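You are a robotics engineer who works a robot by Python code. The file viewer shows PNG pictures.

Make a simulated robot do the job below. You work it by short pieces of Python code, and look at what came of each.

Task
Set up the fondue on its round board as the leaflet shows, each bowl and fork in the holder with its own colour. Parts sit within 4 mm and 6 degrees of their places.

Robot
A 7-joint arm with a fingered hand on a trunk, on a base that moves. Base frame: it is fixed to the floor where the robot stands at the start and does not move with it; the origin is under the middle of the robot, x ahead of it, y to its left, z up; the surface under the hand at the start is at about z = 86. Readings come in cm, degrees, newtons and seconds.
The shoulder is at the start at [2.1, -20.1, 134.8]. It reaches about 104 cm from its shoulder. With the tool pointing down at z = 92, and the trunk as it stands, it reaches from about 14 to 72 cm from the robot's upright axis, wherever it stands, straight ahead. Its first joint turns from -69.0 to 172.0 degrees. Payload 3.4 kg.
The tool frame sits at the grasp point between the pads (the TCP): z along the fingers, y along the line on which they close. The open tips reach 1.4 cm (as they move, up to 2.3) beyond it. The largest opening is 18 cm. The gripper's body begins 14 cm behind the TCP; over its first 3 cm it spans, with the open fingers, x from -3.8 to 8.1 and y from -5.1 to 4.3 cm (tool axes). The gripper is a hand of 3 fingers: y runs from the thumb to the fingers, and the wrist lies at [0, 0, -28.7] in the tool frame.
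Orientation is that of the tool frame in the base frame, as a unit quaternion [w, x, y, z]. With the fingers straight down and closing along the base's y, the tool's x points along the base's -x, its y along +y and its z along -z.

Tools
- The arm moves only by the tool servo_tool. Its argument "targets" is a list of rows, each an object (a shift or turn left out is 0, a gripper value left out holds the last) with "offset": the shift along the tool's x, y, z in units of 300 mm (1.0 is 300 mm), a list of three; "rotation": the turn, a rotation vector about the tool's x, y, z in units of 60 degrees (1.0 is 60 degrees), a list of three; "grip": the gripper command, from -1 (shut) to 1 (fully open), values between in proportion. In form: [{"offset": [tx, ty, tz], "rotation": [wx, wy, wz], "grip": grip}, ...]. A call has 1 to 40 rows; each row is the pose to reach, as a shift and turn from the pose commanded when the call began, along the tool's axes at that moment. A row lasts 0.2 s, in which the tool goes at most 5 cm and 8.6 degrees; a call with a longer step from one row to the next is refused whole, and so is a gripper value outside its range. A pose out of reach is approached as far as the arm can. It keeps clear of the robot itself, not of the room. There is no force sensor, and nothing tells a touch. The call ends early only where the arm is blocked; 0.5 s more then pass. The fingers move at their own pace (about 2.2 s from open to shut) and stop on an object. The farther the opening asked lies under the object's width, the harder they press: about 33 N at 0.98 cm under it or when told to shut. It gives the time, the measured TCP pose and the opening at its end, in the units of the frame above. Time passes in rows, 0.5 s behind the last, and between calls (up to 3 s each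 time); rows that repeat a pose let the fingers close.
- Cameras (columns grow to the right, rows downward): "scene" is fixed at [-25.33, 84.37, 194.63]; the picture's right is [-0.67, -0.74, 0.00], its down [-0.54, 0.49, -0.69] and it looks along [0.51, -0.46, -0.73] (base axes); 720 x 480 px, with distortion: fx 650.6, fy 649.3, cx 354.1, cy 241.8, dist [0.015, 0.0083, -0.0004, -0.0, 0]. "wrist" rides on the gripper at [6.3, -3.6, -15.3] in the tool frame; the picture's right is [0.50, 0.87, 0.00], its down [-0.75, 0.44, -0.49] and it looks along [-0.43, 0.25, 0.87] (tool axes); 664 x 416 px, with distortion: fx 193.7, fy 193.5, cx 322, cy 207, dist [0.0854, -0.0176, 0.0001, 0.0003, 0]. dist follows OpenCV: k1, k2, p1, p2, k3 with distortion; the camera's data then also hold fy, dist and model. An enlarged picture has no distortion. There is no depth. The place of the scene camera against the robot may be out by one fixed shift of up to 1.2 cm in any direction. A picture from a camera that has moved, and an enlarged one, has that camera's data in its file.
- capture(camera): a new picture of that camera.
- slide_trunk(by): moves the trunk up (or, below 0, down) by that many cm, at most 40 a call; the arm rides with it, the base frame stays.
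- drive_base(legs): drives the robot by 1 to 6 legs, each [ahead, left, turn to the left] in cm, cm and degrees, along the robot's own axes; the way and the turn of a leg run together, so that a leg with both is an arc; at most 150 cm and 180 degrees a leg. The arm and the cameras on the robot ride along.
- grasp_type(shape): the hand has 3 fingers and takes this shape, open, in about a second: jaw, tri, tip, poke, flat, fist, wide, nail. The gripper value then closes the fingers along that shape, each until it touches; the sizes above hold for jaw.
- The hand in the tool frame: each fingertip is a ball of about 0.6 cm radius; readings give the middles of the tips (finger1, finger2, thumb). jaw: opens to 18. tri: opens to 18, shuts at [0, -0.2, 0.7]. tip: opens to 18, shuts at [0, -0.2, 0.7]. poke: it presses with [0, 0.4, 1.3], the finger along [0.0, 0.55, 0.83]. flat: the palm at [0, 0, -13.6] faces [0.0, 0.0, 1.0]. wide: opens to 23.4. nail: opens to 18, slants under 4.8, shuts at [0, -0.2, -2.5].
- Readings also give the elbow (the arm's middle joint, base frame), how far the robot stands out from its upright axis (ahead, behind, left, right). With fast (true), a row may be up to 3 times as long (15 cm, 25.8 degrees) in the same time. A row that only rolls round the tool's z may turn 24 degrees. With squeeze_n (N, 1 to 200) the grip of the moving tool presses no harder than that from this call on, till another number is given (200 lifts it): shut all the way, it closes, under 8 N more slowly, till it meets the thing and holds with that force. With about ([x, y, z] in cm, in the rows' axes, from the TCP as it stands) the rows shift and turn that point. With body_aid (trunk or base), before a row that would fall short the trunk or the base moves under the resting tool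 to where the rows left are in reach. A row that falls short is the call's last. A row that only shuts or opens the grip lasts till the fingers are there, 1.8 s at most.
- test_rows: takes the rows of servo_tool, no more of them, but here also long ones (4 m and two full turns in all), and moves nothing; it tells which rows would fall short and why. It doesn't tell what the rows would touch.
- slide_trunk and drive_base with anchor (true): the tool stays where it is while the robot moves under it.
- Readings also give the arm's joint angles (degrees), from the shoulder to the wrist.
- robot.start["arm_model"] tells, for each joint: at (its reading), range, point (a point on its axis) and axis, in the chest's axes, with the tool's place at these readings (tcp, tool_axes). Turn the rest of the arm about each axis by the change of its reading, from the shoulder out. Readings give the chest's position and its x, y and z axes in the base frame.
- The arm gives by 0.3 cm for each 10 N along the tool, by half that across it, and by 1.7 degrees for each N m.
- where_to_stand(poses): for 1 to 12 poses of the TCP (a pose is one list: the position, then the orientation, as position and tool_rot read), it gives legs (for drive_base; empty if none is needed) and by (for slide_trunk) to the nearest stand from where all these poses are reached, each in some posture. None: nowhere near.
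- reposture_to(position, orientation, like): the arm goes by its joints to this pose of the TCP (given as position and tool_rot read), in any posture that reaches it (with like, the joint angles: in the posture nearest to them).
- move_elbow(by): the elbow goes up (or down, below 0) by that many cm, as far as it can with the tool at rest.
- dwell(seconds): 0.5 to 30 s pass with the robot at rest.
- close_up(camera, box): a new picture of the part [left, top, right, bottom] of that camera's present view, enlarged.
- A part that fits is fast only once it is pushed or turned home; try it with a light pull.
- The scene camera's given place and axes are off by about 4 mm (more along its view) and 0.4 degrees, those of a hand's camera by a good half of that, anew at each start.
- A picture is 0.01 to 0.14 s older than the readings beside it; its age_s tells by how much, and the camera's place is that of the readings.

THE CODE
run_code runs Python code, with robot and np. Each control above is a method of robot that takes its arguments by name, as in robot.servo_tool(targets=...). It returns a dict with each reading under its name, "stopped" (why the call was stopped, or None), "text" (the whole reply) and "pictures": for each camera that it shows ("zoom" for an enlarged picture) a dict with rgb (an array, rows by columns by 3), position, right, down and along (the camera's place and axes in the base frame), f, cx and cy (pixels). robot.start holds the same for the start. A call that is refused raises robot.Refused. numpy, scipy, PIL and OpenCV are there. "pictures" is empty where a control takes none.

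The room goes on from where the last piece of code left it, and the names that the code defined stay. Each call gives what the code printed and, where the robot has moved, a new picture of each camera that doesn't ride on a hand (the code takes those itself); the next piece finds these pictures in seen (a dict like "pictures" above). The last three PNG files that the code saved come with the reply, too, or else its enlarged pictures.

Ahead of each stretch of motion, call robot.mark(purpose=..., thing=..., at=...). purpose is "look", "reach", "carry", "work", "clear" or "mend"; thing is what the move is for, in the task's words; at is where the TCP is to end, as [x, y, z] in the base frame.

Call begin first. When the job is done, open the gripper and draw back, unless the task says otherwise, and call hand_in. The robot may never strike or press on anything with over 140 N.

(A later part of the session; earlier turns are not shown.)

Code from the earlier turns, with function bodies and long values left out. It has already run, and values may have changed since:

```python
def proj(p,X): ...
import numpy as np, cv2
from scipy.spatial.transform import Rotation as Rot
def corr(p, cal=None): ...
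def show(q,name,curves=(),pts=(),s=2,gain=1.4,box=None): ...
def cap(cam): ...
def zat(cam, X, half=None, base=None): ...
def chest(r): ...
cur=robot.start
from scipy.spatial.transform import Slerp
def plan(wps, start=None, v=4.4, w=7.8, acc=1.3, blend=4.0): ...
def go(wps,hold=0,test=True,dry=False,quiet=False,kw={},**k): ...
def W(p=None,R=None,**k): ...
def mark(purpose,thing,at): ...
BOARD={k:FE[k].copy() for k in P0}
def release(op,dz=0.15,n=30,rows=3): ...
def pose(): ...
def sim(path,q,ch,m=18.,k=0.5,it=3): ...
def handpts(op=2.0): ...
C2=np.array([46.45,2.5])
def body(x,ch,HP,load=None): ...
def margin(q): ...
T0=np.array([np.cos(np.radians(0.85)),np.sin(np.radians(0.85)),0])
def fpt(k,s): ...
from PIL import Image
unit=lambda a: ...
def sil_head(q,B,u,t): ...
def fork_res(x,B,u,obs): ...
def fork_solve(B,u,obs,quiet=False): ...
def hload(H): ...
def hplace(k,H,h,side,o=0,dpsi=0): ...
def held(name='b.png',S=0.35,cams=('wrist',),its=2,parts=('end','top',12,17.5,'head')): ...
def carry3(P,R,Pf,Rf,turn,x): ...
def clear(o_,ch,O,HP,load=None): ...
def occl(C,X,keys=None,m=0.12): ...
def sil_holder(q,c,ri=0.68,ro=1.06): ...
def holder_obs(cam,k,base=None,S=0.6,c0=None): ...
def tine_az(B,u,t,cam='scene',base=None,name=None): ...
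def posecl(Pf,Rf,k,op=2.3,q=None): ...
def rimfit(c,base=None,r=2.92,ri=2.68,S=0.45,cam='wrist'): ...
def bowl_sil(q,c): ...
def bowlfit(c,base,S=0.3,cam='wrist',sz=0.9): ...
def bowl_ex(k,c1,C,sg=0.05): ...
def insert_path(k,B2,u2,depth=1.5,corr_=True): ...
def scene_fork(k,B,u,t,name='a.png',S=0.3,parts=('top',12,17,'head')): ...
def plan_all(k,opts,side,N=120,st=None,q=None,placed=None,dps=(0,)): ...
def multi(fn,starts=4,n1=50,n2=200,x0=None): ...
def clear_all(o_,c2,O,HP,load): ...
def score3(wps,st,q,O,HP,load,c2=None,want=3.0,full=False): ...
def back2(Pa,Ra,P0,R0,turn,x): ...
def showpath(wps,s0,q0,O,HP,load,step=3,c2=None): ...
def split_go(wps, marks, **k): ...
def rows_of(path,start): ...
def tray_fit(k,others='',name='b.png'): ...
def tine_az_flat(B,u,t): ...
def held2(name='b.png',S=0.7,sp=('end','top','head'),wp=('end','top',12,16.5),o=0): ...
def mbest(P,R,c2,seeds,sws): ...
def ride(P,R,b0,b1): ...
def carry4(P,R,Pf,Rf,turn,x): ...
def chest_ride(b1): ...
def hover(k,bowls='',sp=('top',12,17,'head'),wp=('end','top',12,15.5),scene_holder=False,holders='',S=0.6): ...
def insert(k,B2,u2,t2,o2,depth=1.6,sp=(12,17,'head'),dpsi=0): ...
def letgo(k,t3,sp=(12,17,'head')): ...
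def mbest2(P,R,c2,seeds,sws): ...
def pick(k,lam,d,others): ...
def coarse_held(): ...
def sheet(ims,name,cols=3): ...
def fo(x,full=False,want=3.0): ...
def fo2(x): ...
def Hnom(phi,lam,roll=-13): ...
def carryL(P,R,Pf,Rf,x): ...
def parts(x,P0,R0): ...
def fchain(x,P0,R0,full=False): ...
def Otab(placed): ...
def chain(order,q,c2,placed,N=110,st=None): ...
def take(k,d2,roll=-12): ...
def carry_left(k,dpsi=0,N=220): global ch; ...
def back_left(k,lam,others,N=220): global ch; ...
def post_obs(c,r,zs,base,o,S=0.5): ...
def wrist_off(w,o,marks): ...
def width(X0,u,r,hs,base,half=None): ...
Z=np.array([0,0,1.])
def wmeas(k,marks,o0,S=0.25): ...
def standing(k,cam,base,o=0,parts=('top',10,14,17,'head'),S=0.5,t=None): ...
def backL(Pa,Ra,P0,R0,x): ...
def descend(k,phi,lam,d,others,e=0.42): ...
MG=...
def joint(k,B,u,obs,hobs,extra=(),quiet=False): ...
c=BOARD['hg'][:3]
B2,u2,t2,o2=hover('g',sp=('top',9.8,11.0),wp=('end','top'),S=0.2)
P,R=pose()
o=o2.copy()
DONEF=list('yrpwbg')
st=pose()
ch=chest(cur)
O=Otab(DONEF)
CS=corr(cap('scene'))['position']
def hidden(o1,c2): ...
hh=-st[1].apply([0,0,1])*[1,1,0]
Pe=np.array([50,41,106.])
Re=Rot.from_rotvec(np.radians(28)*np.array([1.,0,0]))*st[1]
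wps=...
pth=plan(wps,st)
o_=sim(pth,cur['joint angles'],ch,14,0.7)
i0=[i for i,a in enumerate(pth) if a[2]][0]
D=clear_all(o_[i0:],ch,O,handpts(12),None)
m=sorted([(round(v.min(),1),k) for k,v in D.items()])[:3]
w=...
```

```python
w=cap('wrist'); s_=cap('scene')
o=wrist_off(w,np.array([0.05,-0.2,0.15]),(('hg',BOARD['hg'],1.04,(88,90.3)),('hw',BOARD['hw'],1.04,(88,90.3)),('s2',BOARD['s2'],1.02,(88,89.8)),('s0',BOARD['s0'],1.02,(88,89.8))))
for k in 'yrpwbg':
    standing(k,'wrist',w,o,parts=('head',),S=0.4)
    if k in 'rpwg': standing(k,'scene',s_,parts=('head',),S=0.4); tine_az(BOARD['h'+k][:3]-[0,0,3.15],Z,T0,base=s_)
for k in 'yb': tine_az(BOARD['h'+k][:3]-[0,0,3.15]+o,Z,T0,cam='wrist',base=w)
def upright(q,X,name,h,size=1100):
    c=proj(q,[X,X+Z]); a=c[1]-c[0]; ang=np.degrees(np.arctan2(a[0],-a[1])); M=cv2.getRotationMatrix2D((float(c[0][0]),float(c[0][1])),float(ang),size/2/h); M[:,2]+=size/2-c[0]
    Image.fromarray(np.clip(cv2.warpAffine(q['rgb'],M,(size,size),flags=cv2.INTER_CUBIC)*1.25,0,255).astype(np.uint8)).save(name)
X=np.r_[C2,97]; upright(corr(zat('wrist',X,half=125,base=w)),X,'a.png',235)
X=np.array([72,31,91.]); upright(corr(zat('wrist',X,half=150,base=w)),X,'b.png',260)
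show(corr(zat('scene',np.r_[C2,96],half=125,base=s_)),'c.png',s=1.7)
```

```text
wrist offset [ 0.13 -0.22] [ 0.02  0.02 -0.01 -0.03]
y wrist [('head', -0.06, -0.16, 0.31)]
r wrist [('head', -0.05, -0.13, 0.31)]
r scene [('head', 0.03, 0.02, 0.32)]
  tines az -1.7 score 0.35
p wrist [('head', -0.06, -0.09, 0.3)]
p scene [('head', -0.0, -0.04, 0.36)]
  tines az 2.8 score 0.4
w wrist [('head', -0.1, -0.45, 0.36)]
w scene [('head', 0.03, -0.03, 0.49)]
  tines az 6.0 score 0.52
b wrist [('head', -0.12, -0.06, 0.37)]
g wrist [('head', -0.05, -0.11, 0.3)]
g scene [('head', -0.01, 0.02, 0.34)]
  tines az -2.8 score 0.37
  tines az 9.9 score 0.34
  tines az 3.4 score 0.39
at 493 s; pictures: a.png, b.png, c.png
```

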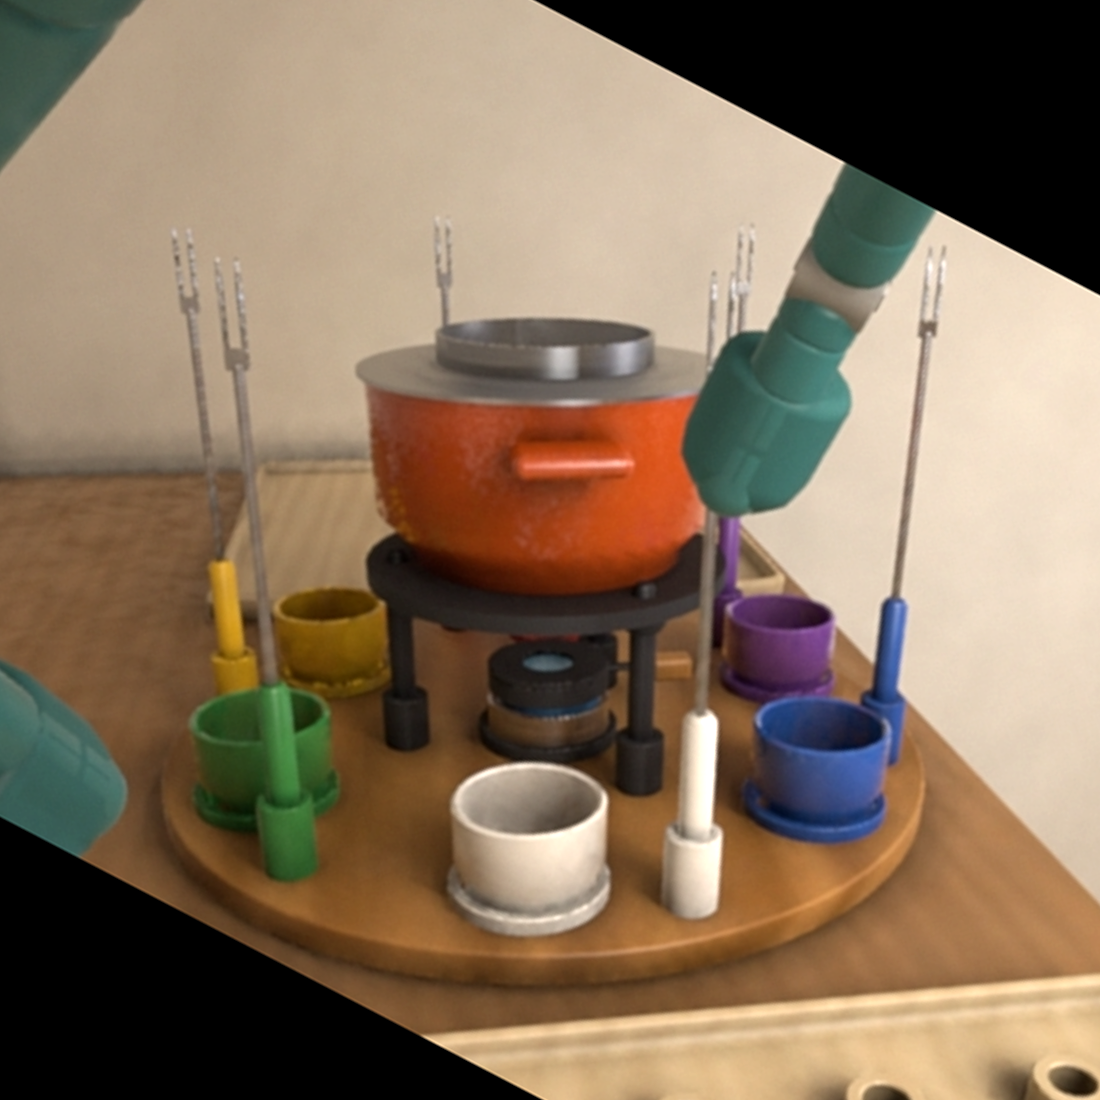

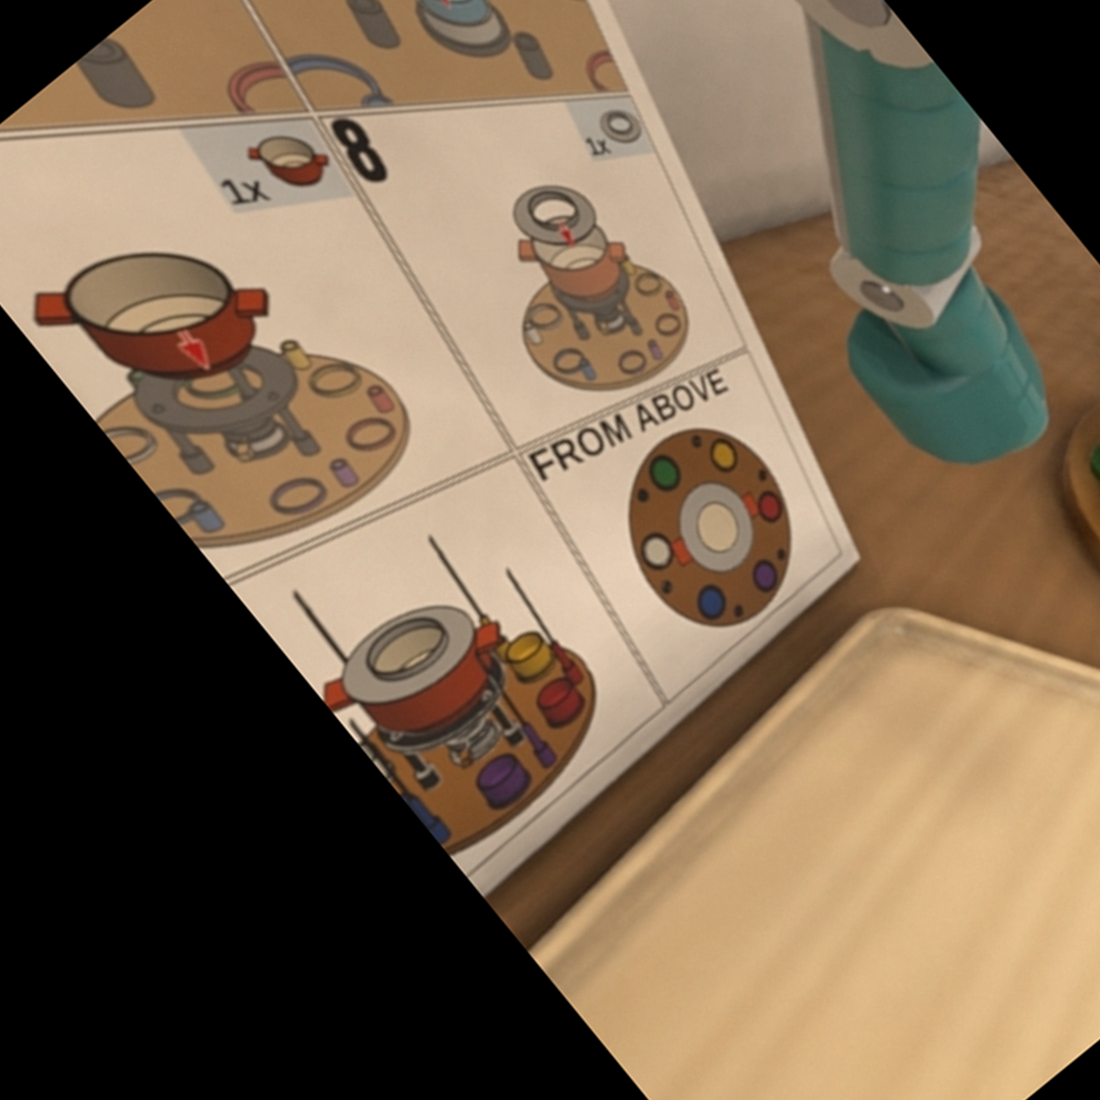

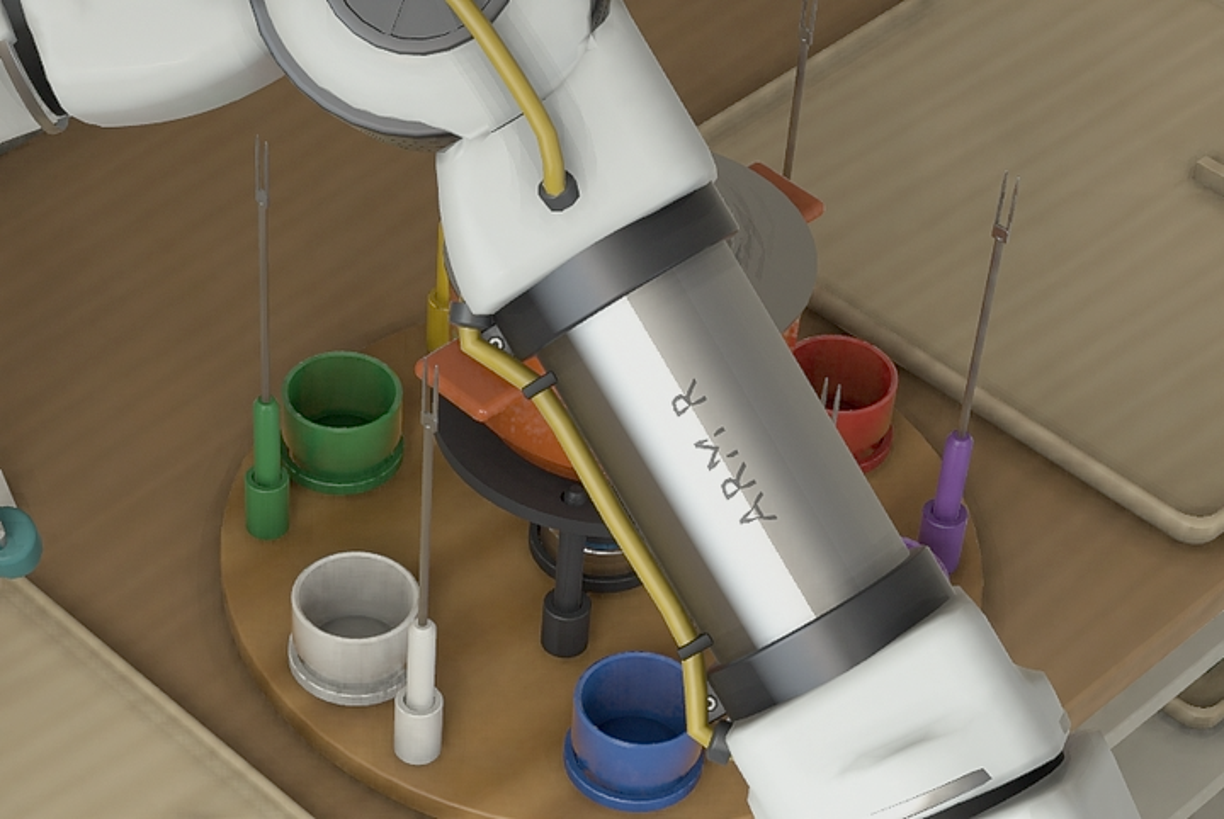

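Request:
hand_in()

```text
Handed in.
```

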